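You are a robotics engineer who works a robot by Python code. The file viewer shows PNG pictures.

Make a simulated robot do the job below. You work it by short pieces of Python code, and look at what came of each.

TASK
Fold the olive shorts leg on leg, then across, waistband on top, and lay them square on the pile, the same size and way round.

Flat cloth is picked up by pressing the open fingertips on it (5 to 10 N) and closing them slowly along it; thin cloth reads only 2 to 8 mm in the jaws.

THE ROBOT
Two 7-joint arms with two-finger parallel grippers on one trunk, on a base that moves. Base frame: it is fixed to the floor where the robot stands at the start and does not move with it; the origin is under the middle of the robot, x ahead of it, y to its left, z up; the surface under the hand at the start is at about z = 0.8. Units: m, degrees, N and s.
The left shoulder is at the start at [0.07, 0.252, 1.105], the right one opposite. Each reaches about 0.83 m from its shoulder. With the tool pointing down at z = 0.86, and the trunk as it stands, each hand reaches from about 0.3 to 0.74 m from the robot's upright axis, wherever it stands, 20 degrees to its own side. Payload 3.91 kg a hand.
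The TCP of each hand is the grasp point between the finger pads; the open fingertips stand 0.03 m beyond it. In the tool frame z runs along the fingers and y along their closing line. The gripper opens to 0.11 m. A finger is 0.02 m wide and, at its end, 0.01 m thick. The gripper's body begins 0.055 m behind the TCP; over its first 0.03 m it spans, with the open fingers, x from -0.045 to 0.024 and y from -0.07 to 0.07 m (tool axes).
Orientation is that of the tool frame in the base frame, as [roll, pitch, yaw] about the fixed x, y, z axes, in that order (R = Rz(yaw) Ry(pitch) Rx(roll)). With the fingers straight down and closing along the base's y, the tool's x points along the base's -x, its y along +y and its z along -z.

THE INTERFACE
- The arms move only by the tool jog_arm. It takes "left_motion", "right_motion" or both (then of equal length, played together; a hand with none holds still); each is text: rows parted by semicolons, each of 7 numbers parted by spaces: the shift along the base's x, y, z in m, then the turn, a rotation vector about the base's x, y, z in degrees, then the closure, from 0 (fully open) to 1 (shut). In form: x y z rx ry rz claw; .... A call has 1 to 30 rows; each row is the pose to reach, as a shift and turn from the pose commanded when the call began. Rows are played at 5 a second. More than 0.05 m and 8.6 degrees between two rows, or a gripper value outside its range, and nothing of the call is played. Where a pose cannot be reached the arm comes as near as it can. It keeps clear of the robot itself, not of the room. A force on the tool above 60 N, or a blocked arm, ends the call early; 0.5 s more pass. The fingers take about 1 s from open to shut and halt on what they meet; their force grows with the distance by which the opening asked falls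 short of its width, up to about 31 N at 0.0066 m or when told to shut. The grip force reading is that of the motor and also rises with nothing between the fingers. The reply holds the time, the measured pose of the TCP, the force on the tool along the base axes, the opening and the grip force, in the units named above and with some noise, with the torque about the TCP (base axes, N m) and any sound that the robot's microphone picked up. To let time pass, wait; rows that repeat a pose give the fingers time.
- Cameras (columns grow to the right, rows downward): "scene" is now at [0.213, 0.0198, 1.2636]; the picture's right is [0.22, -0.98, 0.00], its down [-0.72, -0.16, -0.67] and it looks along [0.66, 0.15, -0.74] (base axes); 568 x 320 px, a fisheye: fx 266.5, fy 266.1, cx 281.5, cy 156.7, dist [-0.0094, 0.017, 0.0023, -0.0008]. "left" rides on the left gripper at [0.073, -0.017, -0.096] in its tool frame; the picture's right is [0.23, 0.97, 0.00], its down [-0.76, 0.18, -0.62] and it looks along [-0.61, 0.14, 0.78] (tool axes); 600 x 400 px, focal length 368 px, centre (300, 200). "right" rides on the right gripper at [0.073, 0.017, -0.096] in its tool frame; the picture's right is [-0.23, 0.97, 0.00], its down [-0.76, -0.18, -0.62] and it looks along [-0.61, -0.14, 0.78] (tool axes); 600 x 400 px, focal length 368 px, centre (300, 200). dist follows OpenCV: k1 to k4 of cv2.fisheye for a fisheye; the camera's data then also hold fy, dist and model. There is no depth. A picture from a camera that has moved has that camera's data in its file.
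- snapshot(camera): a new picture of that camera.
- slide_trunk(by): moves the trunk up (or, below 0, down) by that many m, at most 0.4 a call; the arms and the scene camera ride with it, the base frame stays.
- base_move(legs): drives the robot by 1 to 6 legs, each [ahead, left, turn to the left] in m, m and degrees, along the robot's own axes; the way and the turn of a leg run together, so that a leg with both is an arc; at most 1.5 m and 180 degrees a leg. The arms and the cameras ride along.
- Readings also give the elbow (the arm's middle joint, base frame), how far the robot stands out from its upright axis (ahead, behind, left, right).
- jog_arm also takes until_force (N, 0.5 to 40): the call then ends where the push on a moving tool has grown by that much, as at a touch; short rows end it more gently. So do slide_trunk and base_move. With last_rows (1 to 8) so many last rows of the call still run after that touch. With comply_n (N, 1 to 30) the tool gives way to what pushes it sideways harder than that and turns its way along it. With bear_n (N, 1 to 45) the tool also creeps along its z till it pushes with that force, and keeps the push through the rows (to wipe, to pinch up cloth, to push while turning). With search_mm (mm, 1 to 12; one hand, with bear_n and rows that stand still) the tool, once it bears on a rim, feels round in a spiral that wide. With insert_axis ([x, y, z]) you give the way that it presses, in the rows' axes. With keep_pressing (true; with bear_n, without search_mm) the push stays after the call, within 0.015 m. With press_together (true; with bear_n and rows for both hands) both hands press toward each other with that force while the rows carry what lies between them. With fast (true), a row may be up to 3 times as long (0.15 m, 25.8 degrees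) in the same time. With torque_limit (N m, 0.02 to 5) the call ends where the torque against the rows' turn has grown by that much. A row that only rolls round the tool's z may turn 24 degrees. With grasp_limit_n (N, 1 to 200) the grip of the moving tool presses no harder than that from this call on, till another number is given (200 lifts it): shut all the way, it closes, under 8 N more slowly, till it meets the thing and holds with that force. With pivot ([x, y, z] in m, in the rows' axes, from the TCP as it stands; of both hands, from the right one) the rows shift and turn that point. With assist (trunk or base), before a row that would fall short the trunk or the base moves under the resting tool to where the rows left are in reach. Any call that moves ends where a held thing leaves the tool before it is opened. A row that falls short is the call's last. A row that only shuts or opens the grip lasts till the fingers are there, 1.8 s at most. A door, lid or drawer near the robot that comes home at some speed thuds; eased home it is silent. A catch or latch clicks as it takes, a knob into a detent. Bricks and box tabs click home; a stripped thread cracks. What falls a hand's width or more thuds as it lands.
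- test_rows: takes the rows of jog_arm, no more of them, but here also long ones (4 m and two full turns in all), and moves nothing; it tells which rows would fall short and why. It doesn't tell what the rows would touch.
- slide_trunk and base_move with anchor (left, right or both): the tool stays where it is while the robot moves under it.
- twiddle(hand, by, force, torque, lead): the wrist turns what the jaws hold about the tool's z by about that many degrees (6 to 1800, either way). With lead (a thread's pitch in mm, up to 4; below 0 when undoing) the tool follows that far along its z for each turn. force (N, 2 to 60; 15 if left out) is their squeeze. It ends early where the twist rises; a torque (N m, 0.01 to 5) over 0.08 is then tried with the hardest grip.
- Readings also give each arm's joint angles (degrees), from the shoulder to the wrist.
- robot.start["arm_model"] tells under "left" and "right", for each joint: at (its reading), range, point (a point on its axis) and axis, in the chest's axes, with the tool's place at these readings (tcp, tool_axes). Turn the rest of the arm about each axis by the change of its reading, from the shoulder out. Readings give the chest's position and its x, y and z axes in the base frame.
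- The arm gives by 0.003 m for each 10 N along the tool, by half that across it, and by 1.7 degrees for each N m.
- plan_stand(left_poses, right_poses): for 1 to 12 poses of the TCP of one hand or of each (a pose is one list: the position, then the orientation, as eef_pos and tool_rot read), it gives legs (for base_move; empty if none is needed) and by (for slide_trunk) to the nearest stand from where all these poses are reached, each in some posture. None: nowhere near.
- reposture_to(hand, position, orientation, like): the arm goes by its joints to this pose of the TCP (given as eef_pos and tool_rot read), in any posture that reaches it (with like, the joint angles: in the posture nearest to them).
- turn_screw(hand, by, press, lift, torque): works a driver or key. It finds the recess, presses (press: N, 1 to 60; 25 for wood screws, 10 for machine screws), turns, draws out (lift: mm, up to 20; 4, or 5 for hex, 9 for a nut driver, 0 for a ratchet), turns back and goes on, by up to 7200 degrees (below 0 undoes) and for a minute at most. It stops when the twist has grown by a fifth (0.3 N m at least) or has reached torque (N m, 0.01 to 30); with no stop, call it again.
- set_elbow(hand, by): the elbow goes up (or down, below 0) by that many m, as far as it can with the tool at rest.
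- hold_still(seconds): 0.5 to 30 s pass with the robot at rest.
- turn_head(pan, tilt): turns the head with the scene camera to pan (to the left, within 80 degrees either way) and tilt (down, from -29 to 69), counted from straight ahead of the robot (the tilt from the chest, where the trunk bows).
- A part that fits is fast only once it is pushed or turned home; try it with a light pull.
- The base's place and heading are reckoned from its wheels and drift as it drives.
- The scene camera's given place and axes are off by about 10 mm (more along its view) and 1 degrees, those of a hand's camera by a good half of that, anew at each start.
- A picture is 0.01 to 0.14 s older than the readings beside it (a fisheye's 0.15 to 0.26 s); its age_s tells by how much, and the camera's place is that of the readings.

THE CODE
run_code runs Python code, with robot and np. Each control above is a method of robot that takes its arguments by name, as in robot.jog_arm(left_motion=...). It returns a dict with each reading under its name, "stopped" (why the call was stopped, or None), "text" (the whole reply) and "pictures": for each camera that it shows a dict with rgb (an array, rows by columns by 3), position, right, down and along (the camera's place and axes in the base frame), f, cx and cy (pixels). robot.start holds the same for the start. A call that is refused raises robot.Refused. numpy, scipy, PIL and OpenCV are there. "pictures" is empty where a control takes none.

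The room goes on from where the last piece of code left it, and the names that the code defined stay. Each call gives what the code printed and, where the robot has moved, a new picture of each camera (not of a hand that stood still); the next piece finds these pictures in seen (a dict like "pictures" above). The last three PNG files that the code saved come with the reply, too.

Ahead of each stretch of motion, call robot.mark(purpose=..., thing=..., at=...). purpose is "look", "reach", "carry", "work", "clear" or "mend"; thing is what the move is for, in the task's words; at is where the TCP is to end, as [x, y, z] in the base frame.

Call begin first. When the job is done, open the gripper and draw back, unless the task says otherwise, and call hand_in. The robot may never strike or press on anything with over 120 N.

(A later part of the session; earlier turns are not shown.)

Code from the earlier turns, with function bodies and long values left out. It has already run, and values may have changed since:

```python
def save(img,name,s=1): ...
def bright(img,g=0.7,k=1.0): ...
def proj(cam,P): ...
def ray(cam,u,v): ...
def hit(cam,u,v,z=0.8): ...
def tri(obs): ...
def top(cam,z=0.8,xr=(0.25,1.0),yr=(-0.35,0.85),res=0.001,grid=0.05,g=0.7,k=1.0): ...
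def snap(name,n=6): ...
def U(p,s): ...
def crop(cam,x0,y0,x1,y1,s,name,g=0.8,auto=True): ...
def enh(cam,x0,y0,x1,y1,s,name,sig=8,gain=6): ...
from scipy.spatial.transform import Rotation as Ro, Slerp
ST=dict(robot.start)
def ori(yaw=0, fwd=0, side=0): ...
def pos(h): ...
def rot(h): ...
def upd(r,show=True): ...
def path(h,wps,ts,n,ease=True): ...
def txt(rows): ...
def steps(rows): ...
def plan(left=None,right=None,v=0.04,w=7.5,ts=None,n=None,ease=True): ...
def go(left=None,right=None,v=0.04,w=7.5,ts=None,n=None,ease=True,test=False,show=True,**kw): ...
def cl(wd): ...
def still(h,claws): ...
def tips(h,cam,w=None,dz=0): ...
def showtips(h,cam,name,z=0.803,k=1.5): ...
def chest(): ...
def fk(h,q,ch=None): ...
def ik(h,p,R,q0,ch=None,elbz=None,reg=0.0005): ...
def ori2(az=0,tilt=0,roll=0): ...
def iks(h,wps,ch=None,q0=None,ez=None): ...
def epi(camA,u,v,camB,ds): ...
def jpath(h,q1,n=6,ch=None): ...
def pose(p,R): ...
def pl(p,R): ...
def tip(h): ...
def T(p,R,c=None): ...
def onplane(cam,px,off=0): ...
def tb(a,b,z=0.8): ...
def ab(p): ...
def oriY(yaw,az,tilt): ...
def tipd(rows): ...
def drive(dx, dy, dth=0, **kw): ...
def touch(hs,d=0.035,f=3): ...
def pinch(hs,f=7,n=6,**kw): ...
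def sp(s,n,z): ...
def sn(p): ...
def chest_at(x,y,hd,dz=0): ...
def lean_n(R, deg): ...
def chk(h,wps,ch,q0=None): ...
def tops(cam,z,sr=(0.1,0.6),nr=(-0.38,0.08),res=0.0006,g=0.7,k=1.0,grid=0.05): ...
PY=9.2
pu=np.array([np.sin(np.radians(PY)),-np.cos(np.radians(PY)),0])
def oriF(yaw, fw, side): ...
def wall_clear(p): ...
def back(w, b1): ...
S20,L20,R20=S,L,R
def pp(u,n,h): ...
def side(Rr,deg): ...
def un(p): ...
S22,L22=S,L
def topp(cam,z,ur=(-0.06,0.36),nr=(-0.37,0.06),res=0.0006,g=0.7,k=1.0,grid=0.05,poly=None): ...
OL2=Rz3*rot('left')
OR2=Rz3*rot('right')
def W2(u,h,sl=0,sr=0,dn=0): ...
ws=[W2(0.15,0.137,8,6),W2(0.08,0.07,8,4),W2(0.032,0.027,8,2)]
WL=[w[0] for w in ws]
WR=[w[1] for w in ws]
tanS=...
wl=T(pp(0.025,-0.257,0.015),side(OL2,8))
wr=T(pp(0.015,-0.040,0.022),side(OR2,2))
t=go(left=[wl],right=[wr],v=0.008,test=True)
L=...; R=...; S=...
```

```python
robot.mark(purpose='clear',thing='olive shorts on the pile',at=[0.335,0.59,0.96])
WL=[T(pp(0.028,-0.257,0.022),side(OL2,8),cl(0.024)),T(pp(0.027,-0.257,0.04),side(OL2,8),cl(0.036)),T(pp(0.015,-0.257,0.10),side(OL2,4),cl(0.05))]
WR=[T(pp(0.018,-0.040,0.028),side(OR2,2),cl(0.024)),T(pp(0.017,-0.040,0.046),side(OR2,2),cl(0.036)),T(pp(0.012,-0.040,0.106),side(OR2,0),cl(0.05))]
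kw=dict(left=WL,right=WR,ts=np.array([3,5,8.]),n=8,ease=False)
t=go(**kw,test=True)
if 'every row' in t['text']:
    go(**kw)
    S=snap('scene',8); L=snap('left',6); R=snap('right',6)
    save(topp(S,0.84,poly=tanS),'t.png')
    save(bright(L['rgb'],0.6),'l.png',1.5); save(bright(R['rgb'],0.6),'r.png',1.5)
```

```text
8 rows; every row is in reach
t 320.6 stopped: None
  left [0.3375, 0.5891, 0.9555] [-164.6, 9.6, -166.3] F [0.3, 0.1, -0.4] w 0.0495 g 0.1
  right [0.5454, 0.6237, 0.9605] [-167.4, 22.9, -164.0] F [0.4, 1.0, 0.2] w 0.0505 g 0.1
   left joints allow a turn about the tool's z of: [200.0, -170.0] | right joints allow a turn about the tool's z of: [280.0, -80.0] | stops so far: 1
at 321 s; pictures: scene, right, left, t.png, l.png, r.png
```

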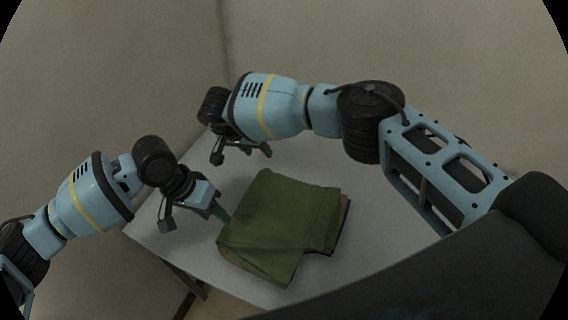

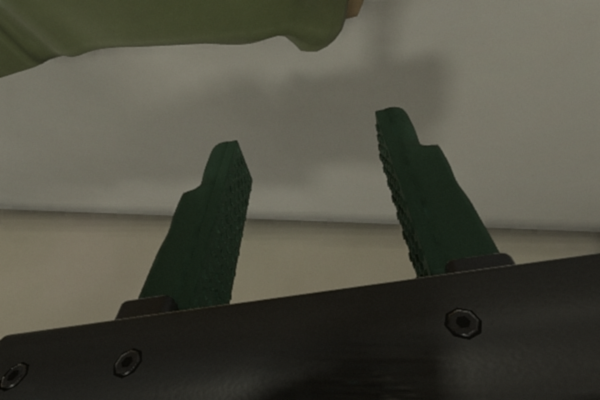

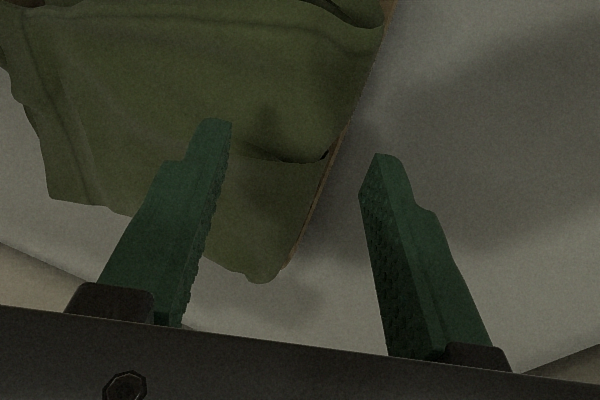

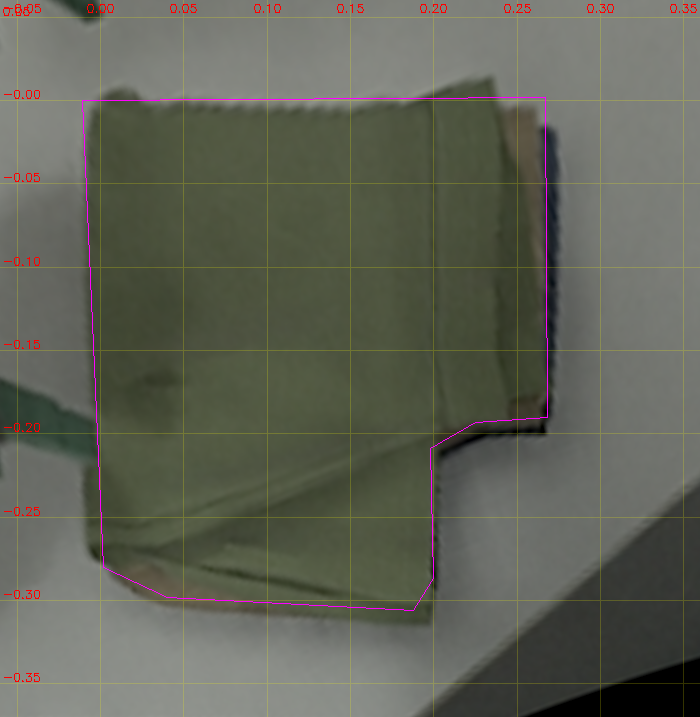

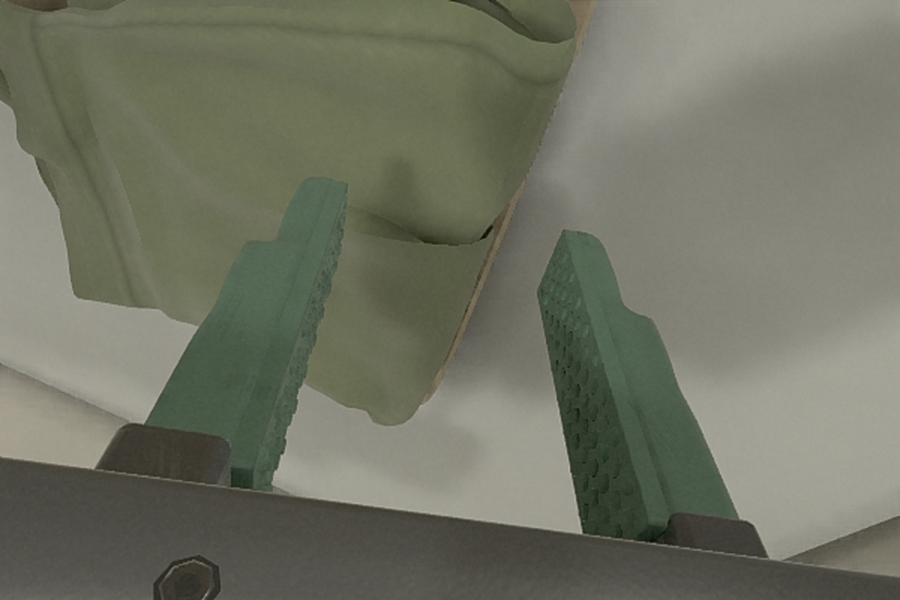

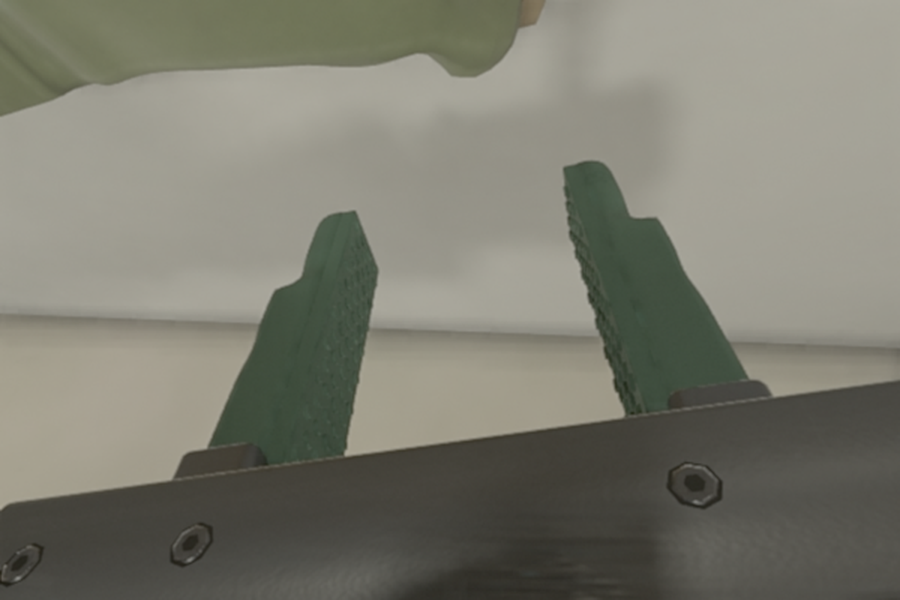

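```python
S=snap('scene',16); S23,L23,R23=S,L,R
crop(S,205,155,365,300,7,'s.png')
for nm,obs in (('far fold top',[(L,258,283),(R,311,51),(S,266,168.5)]),('far fold top LR',[(L,258,283),(R,311,51)]),('band far corner',[(L,49,197),(S,341,187.5)]),('tan far nose',[(L,284,268),(R,358,16)])):
    p,e=tri(obs); print(nm,un(p),e)
```

```text
far fold top [ 0.017 -0.016  0.029] [array([-1.4, -0.1]), array([3.1, 5.6]), array([-0.3,  1.1])]
far fold top LR [ 0.016 -0.024  0.034] [array([-0.9, -0. ]), array([ 1.6, -0.8])]
band far corner [ 0.241 -0.01   0.034] [array([1.1, 6. ]), array([0.5, 2.2])]
tan far nose [-0.005 -0.017  0.001] [array([1.3, 0.2]), array([-2.4,  0.7])]
at 321 s; pictures: s.png
```

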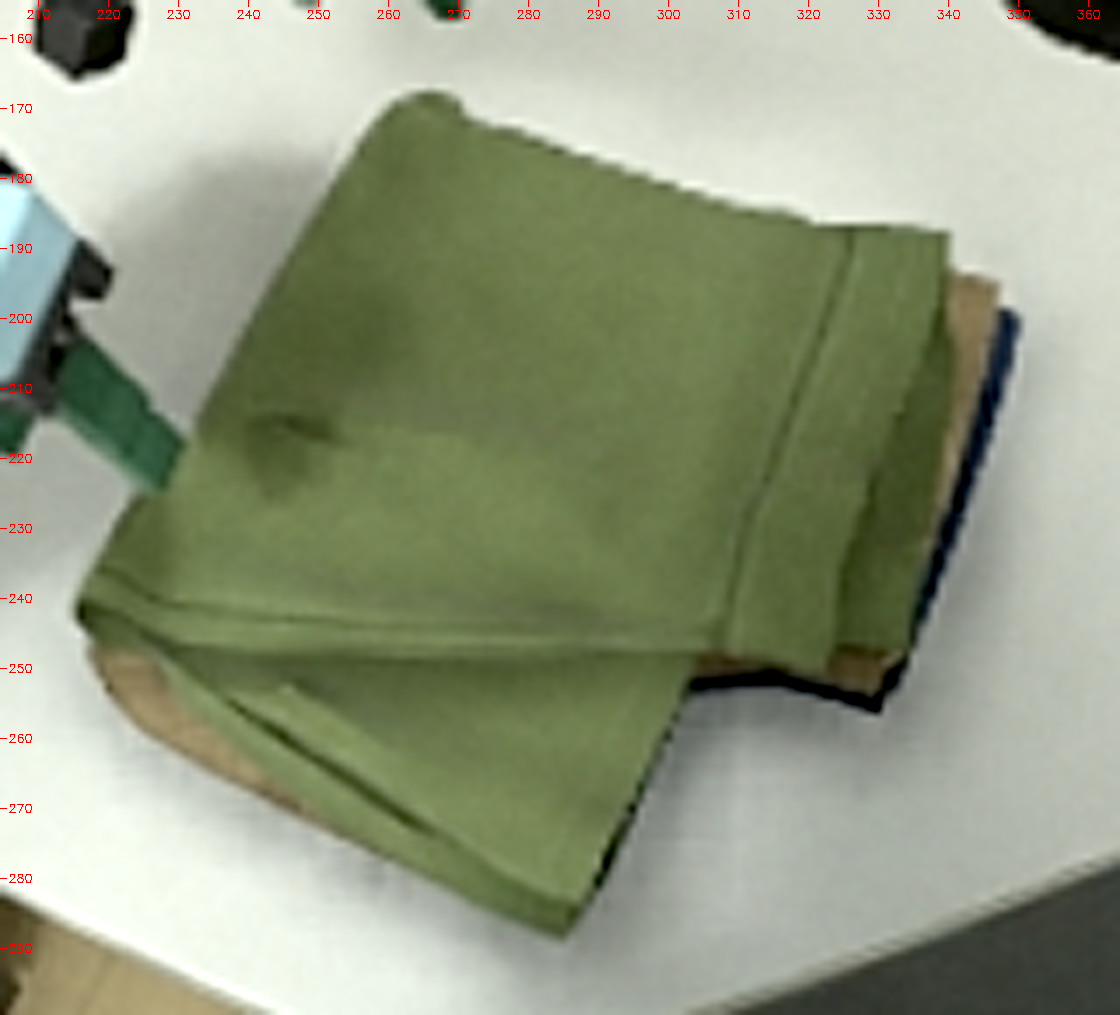

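```python
ORs=oriY(PY+1-90,0,0)
w1=T(pp(0.12,-0.07,0.095),Slerp([0,1],Ro.concatenate([rot('right'),ORs]))(0.55),cl(0.085))
w2=T(pp(0.217,-0.096,0.05),ORs,cl(0.108))
iks('right',[w1,w2,T(pp(0.245,-0.096,0.005),ORs)])
t=go(right=[w1,w2],v=0.035,test=True)
if 'every row' in t['text']:
    robot.mark(purpose='reach',thing='waistband of the olive shorts (to smooth it out to the size of the pile)',at=[float(x) for x in (w2[0]-[0,0,0.04]).round(3)])
    go(right=[w1,w2],v=0.035)
    R=snap('right',6); L=snap('left',6)
    showtips('right',R,'r.png',0.838,1.0)
    save(topp(R,0.842,g=0.55,ur=(0.05,0.36),nr=(-0.27,0.06)),'t.png')
```

```text
right [0.54  0.513 0.952] [  88.   27.  -94.   82. -105.   90.  -35.] err 0.0 elb [0.56 0.24 1.2 ]
right [0.535 0.408 0.908] [  77.   48.  -90.  104. -107.   78.    6.] err 0.0 elb [0.59 0.11 1.17]
right [0.539 0.381 0.863] [  73.   51.  -92.  103. -111.   73.    5.] err 0.0 elb [0.59 0.09 1.15]
17 rows; every row is in reach
t 324.5 stopped: None
  left [0.3369, 0.5897, 0.9555] [-164.5, 9.7, -166.2] F [-0.2, 0.2, -0.5] w 0.0495 g 0.0
  right [0.5343, 0.4085, 0.9079] [179.8, 0.0, 100.1] F [0.4, 0.4, 0.1] w 0.1085 g 0.0
   right joints allow a turn about the tool's z of: [170.0, -180.0] | stops so far: 1
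at 324 s; pictures: scene, right, r.png, t.png
```

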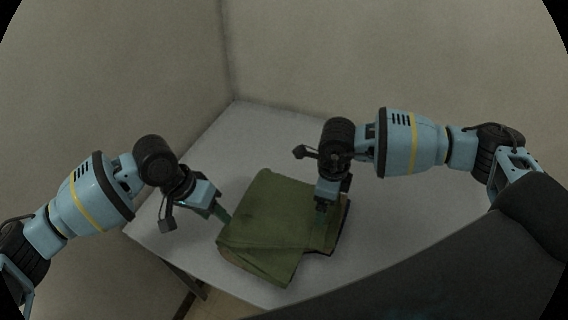

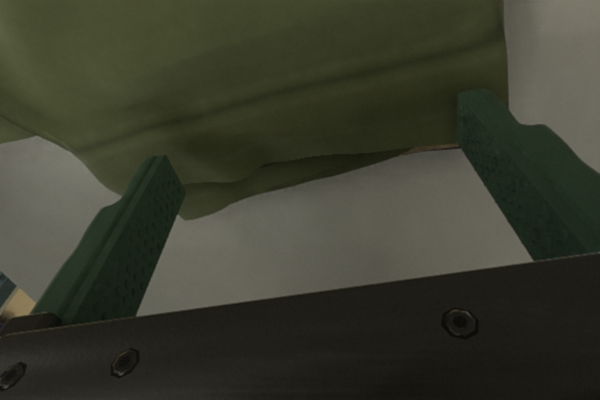

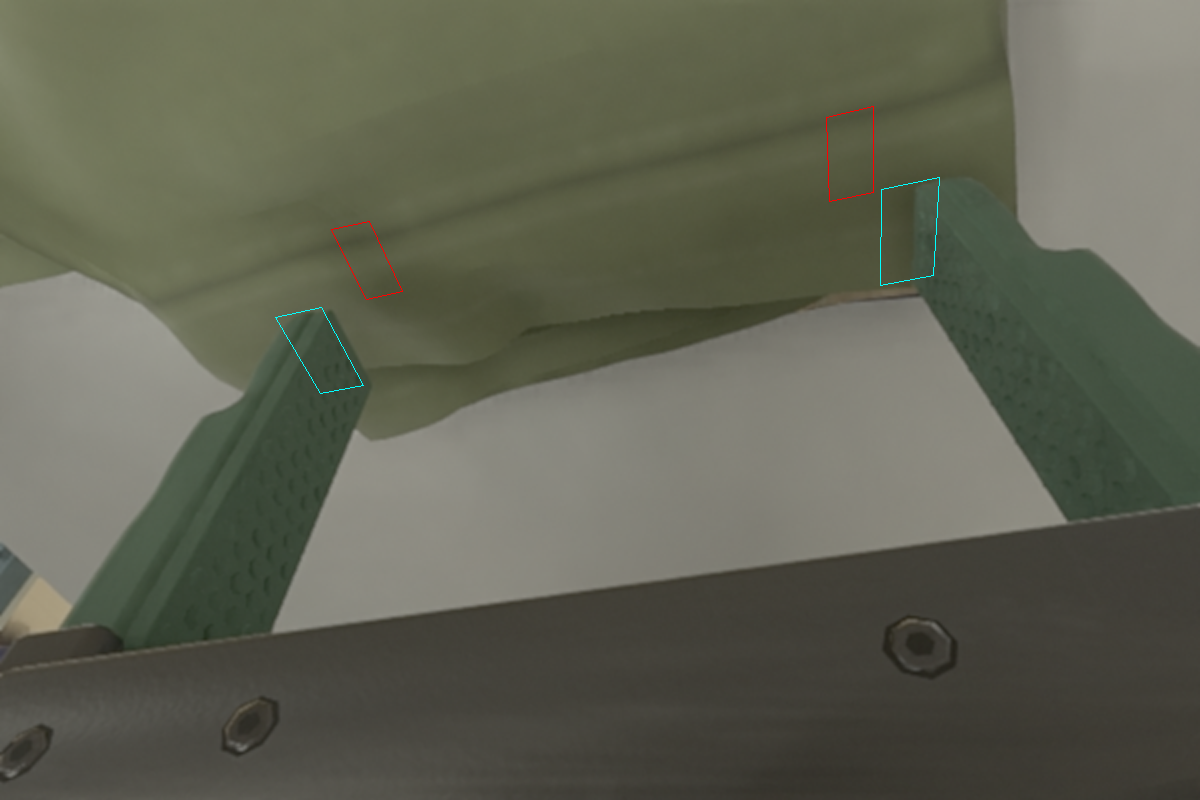

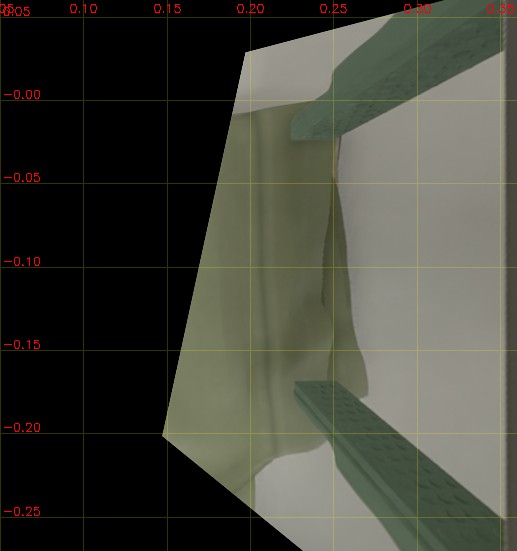

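```python
go(right=[T(pp(0.221,-0.096,0.028),ORs)],v=0.012,show=False)
r=go(right=[T(pp(0.221,-0.096,-0.008),ORs)],v=0.004,ease=False,until_force=3.5)
print(un(tip('right')))
S=snap('scene',8); R=snap('right',6)
crop(S,205,155,365,300,6,'s.png'); save(bright(R['rgb'],0.6),'r.png',1.5)
```

```text
t 326.9 stopped: stopped in row 6 (right hand): the force on the tool changed by as much as was asked; the commanded pose now lies on the row's line, as far along as the tool got
  left [0.3368, 0.5894, 0.9555] [-164.5, 9.7, -166.2] F [-0.1, 0.1, -0.3] w 0.0495 g 0.0
  right [0.5355, 0.4046, 0.8717] [179.9, 0.0, 100.2] F [1.0, 0.2, 2.4] w 0.1085 g 0.1
   right joints allow a turn about the tool's z of: [170.0, -180.0] | stops so far: 1 | stopped in row 6 (right hand): the force on the tool changed by as much as was asked; the commanded pose now lies on the row's line, as far along as the tool got
[ 0.221 -0.096  0.014]
at 327 s; pictures: scene, right, s.png, r.png
```

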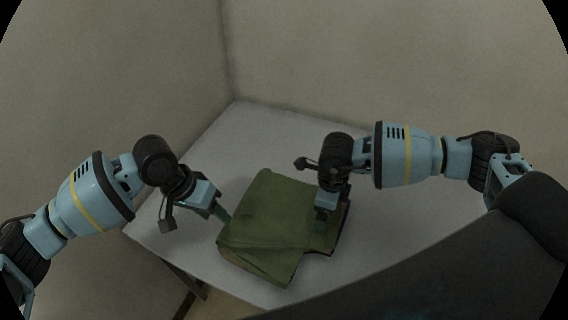

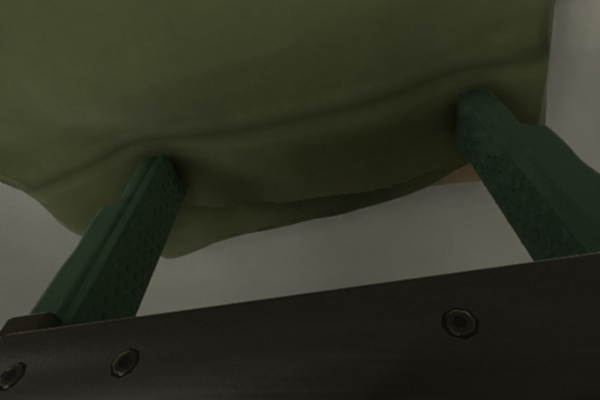

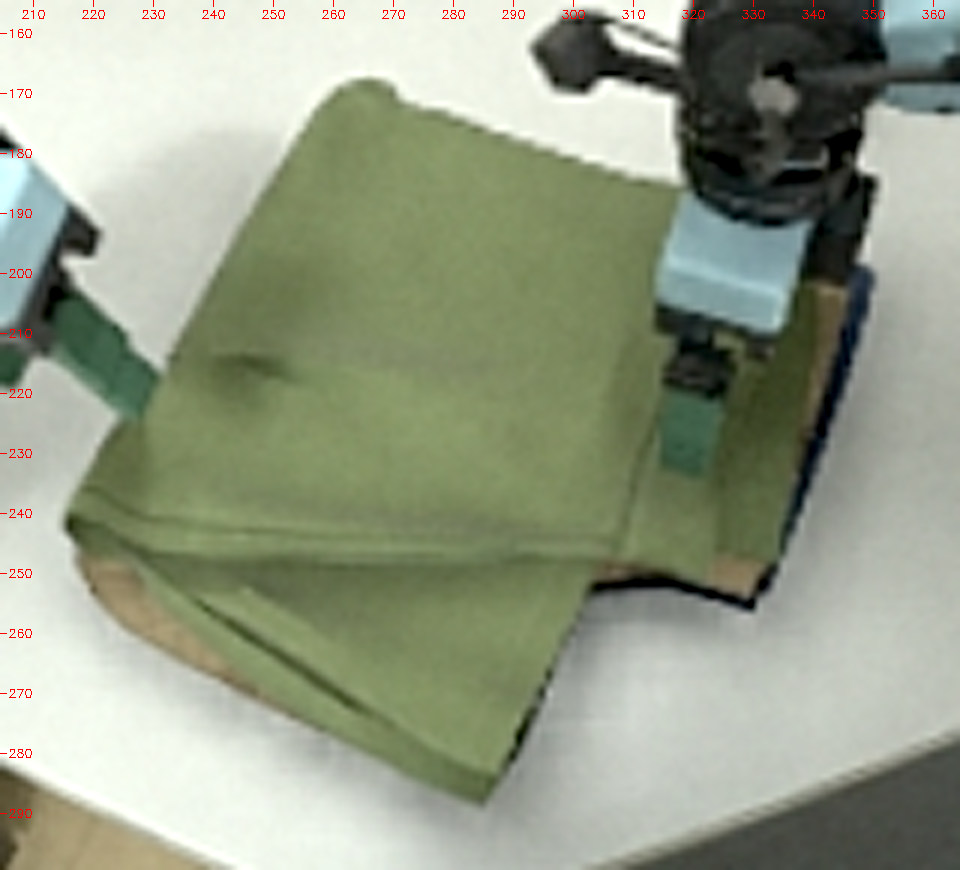

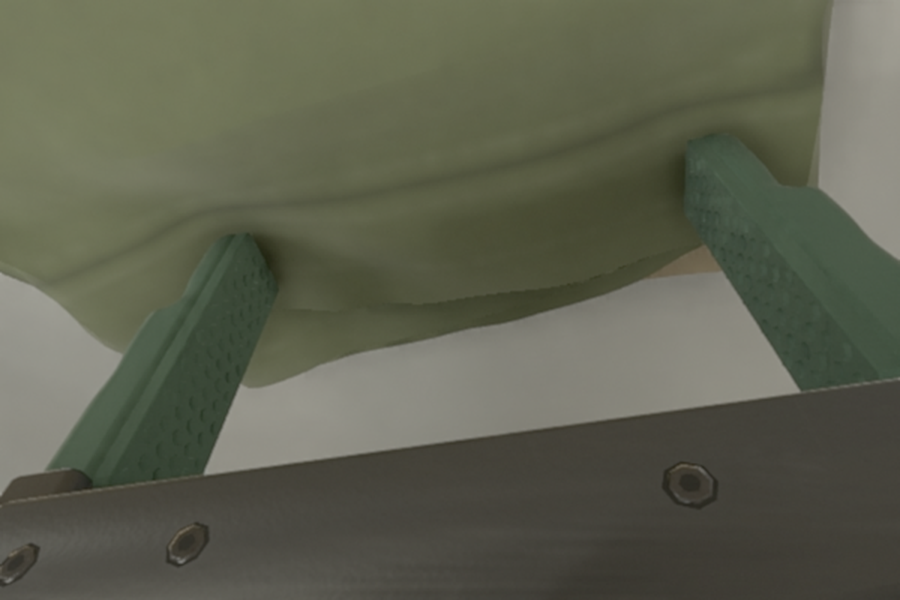

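```python
robot.mark(purpose='work',thing='waistband of the olive shorts (smooth it out to the edge of the pile)',at=[float(x) for x in (pos('right')+pu*0.024).round(3)])
go(right=[(pos('right')+pu*0.024+[0,0,-0.001],)],v=0.004)
print(un(tip('right')))
S=snap('scene',8); R=snap('right',6); L=snap('left',6)
crop(S,205,155,365,300,6,'s.png'); save(np.hstack([bright(L['rgb'],0.6),bright(R['rgb'],0.6)]),'b.png',1.2)
save(topp(S,0.84,poly=tanS),'t.png')
```

```text
t 329.0 stopped: None
  left [0.3368, 0.5898, 0.9555] [-164.4, 9.7, -166.2] F [-0.1, 0.1, -0.3] w 0.0495 g 0.1
  right [0.5394, 0.3815, 0.8706] [180.0, -0.2, 100.4] F [0.0, 2.8, 2.7] w 0.1085 g 0.0
   right joints allow a turn about the tool's z of: [170.0, -180.0] | stops so far: 1
[ 0.244 -0.096  0.013]
at 329 s; pictures: scene, right, s.png, b.png, t.png
```

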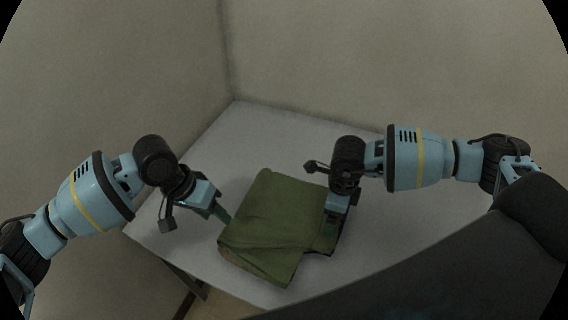

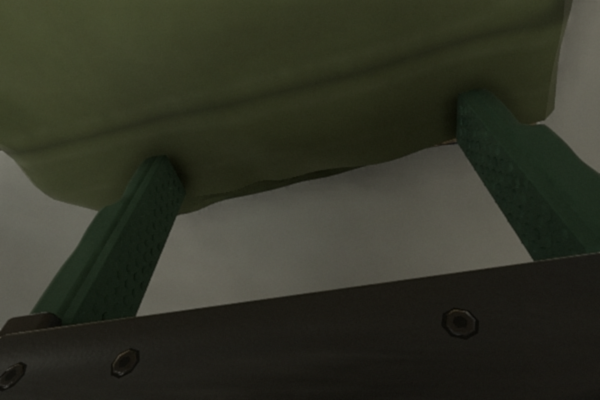

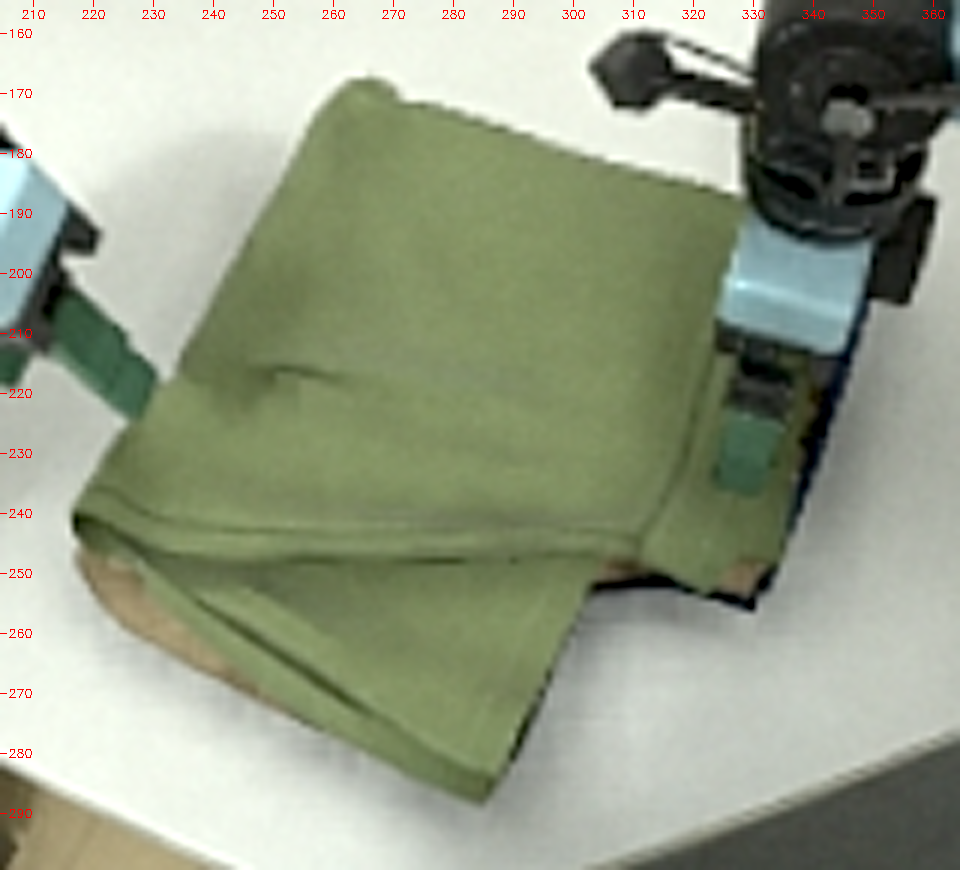

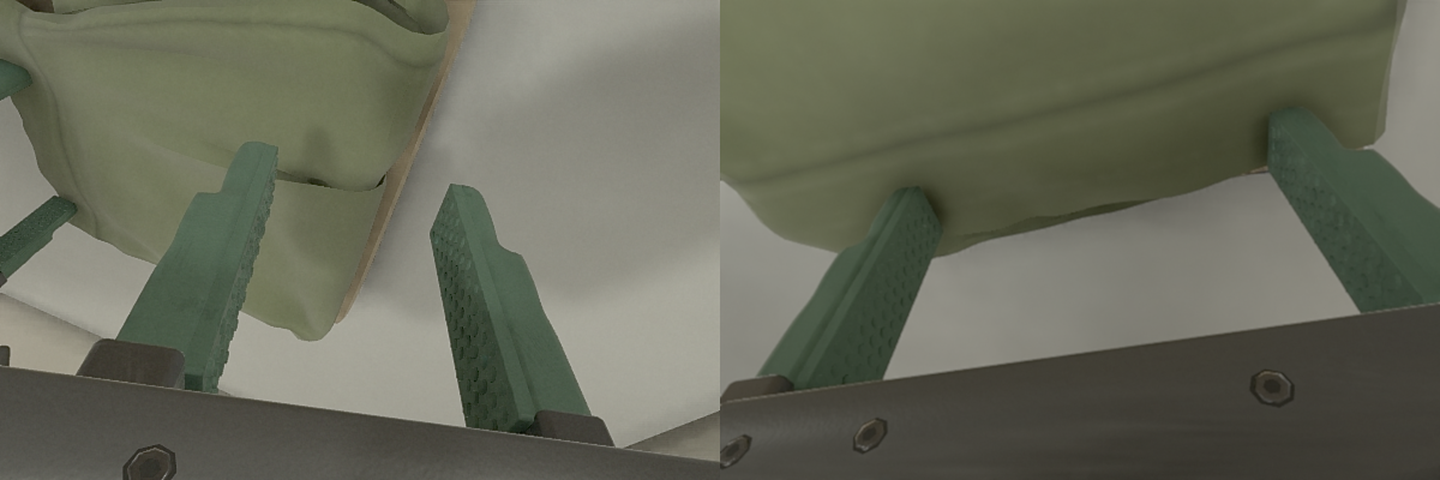

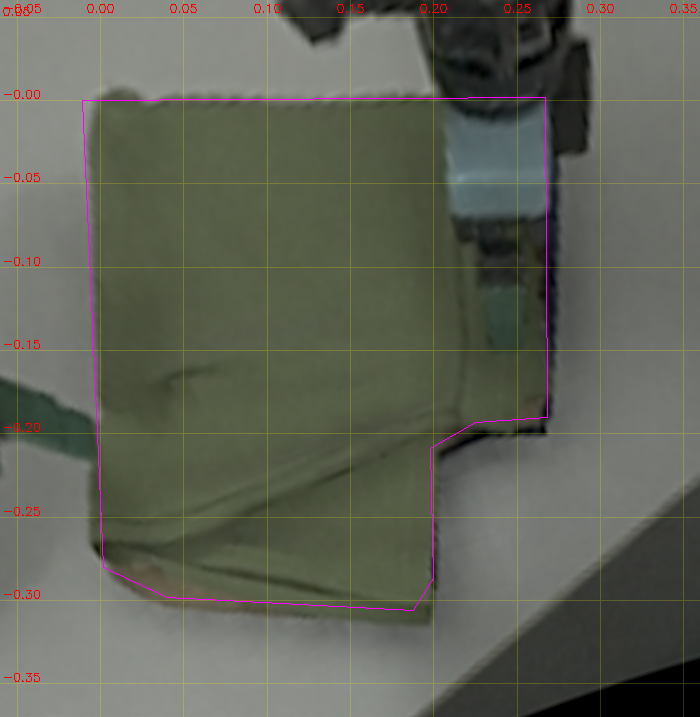

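```python
WR=[(pos('right')+[0,0,0.035],),T(pp(0.36,-0.14,0.16),ORs)]
WL=[(pos('left')+[-0.005,0,0.015],),(pos('left')+[-0.035,0.0,0.07],oriF(PY+3,6,8))]
o=chk('left',[(WL[1][0],WL[1][1])],chest()); print(o[0][0].round(0),o[0][3].round(3),wall_clear(o[0][3]))
t=go(left=WL,right=WR,v=0.03,test=True)
if 'every row' in t['text'] and wall_clear(o[0][3])>0.1:
    robot.mark(purpose='clear',thing='olive shorts on the pile',at=[float(x) for x in WR[1][0].round(3)])
    go(left=WL,right=WR,v=0.03)
    S=snap('scene',16); R=snap('right',6); L=snap('left',6)
    crop(S,205,155,365,300,7,'s.png'); save(np.hstack([bright(L['rgb'],0.6),bright(R['rgb'],0.6)]),'b.png',1.2)
    save(np.hstack([topp(S,0.84,poly=tanS),topp(L,0.845,g=0.55)]),'t.png')
```

```text
[ 82.  26. -78. 105.  80. -88.  40.] [-0.008  0.724  1.176] 0.10340137262905491
10 rows; every row is in reach
t 331.5 stopped: None
  left [0.3022, 0.5903, 1.0259] [-172.1, 5.9, -167.1] F [0.2, 0.4, -0.3] w 0.0495 g 0.0
  right [0.5144, 0.2593, 1.017] [-179.7, 0.0, 100.1] F [0.0, 0.9, -0.6] w 0.1085 g 0.2
   left joints allow a turn about the tool's z of: [210.0, -140.0] | right joints allow a turn about the tool's z of: [160.0, -180.0] | stops so far: 1
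at 331 s; pictures: scene, right, left, s.png, b.png, t.png
```

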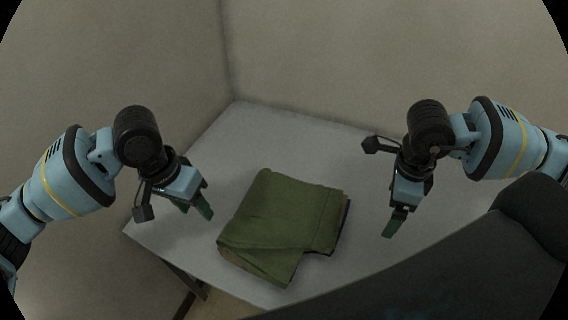

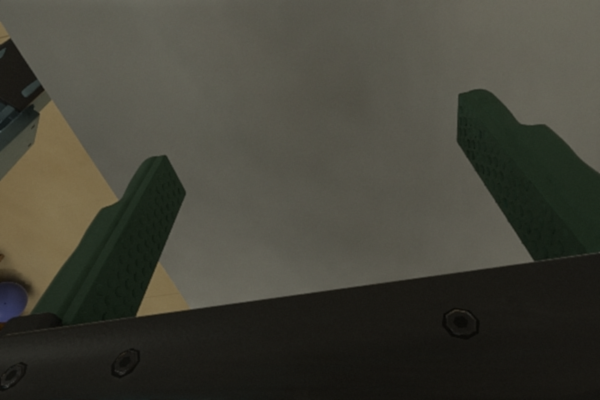

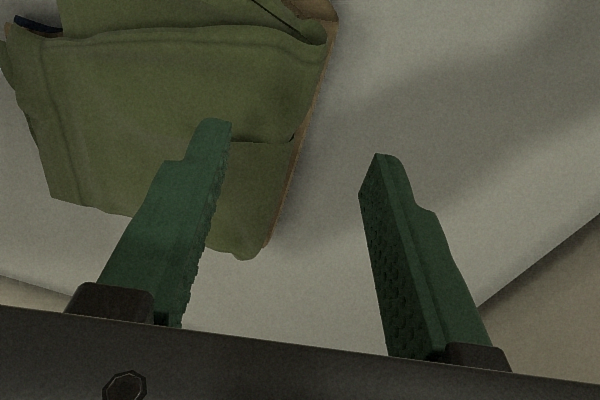

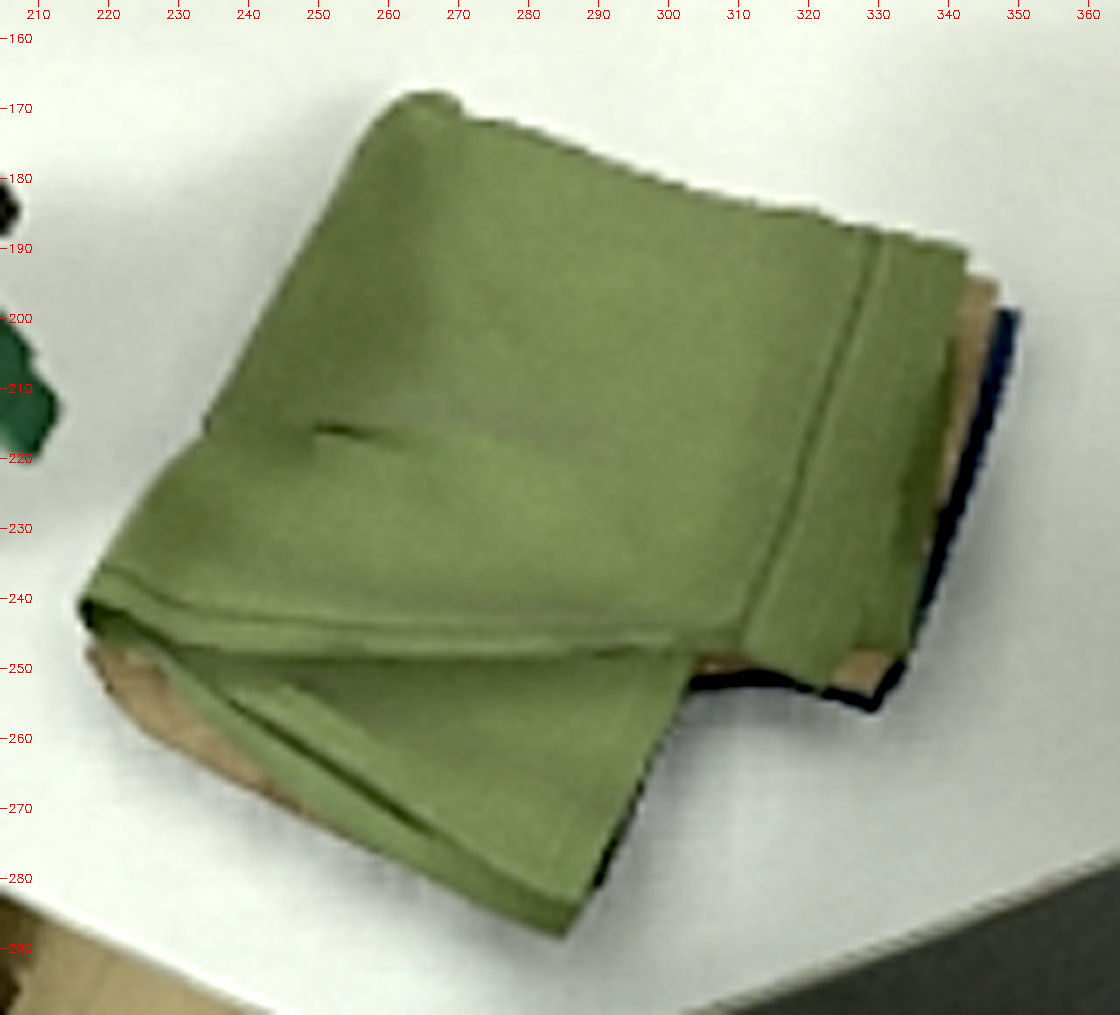

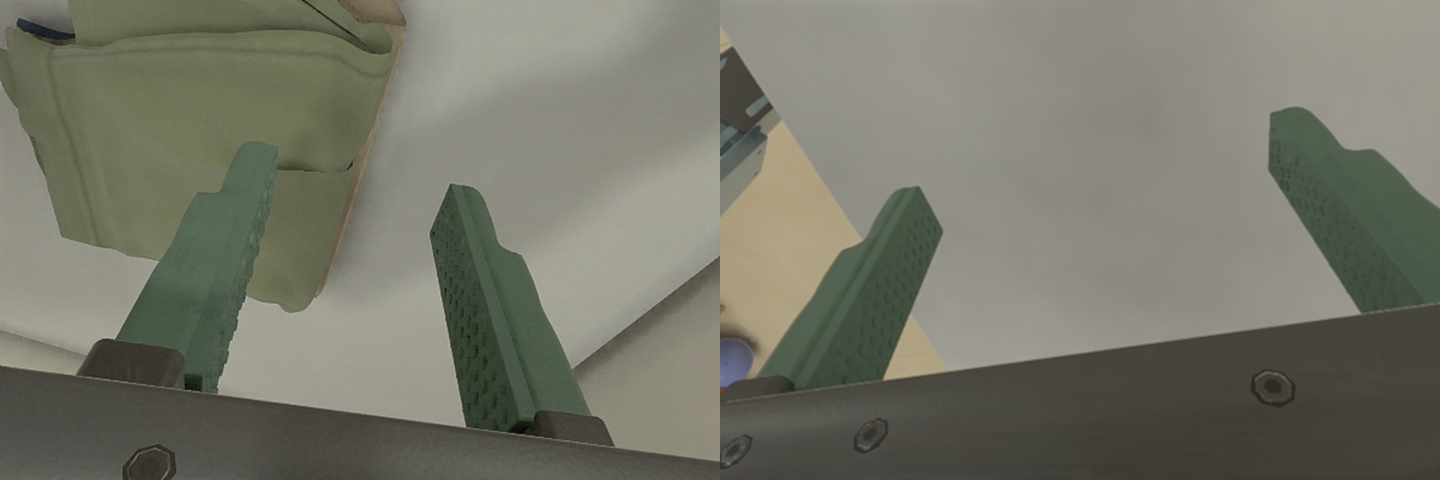

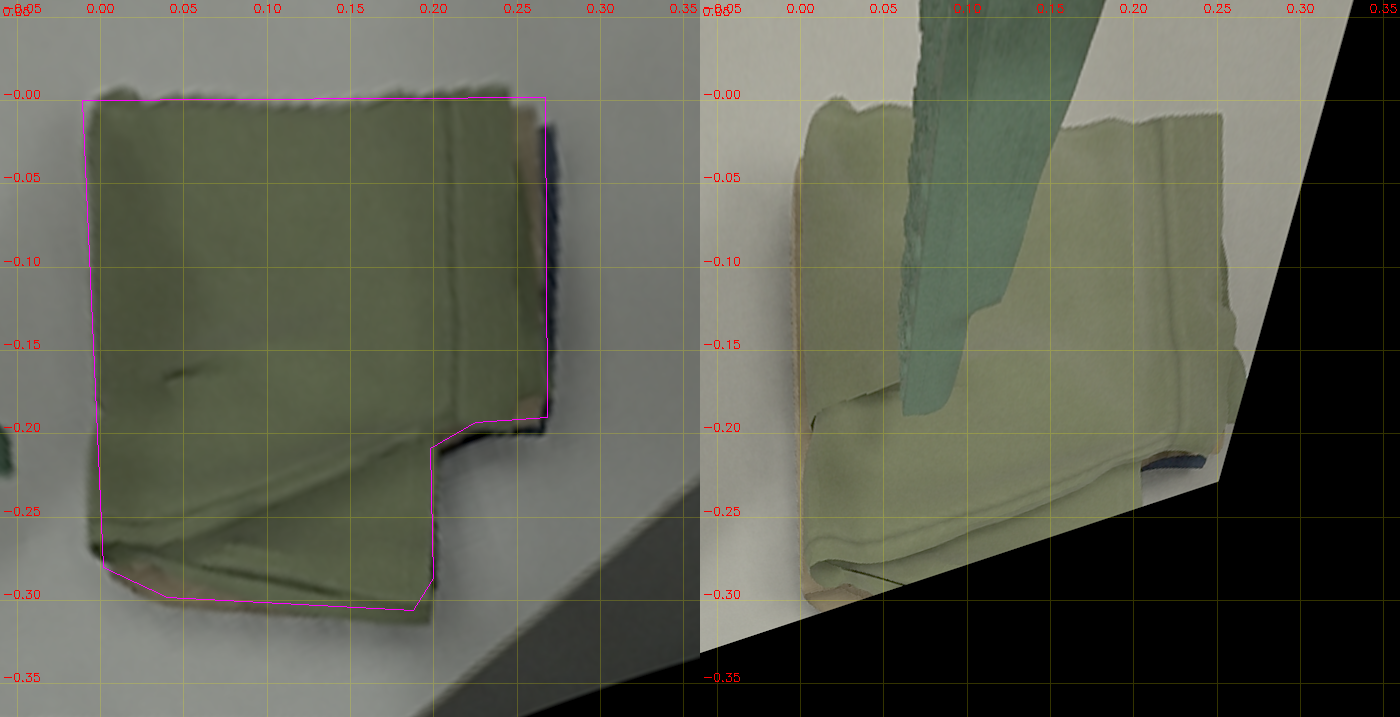

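```python
p=hit(R,8,298,0.03); print('purple',p.round(3))
crop(R,0,0,160,340,4,'r.png',g=0.6)
for nm in ('S0','L0','L13','L14','S14','L15','R15','S20','L20','R20','S21','L21'):
    c=globals().get(nm)
    if c is not None: print(nm,proj(c,p).round(0),c['rgb'].shape)
# pile corners now and before the lay-down
print('tan far waist corner',un(hit(S,347,195,0.826)),un(hit(S20,223.5,157.5,0.826)))
print('navy far waist corner',un(hit(S,350,199,0.813)),un(hit(S20,227.5,161.5,0.813)))
print('tan near fold corner',un(hit(S,217,248,0.826)),un(hit(S22,208,245,0.826)))
print(ST['left_elbow'],wall_clear(np.array(ST['left_elbow'])),ST['left_wrist_force'])
```

```text
purple [-0.97  -1.066  0.03 ]
S0 [462. 579.] (320, 568, 3)
L0 [-3687867. -7219893.] (400, 600, 3)
L13 [-4151628. -6667340.] (400, 600, 3)
L14 [-2230770. -7780200.] (400, 600, 3)
S14 [472. 567.] (320, 568, 3)
L15 [-2925523. -6104593.] (400, 600, 3)
R15 [-53879. -49361.] (400, 600, 3)
S20 [387. 605.] (320, 568, 3)
L20 [-1483097. -6960389.] (400, 600, 3)
R20 [-4387140. -5758367.] (400, 600, 3)
S21 [387. 605.] (320, 568, 3)
L21 [-1261495. -7280993.] (400, 600, 3)
tan far waist corner [ 0.26   0.007 -0.002] [ 0.267  0.002 -0.002]
navy far waist corner [ 0.272  0.006 -0.015] [ 0.28   0.    -0.015]
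tan near fold corner [ 0.001 -0.281 -0.002] [ 0.004 -0.283 -0.002]
[-0.0071, 0.7228, 1.1741] 0.10461772904173548 [0.2, 0.4, -0.3]
at 331 s; pictures: r.png
```

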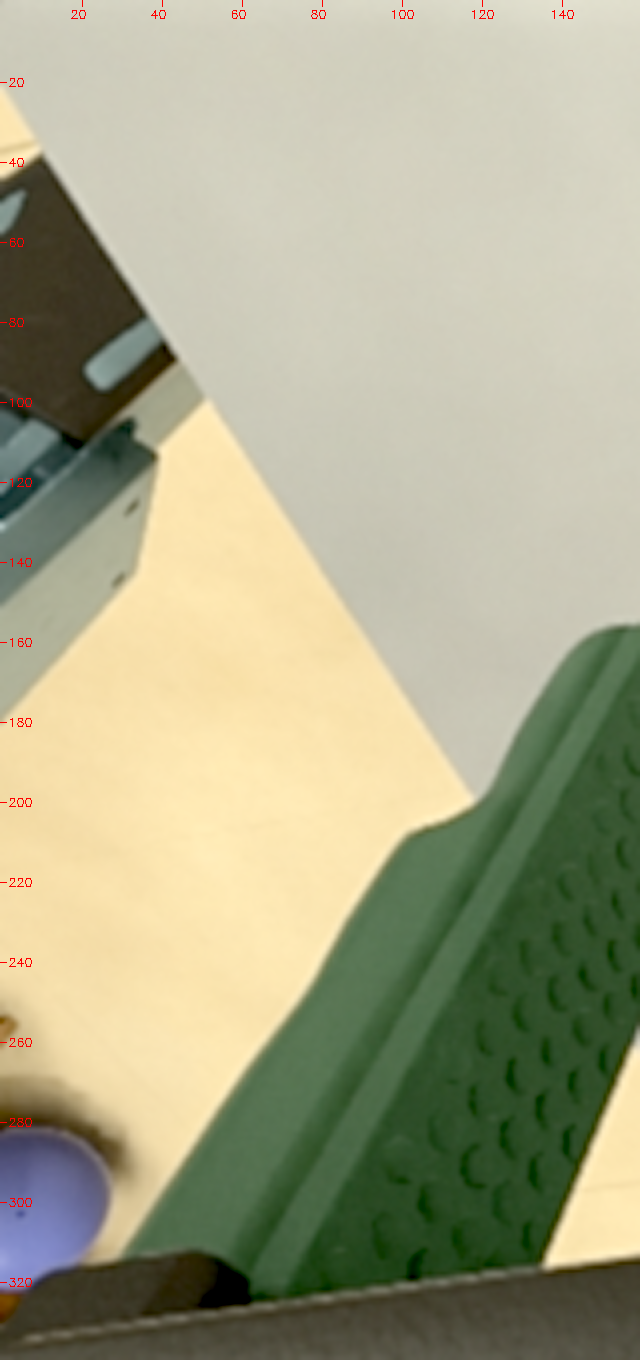

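Request:
hand_in()

```text
Handed in.
```

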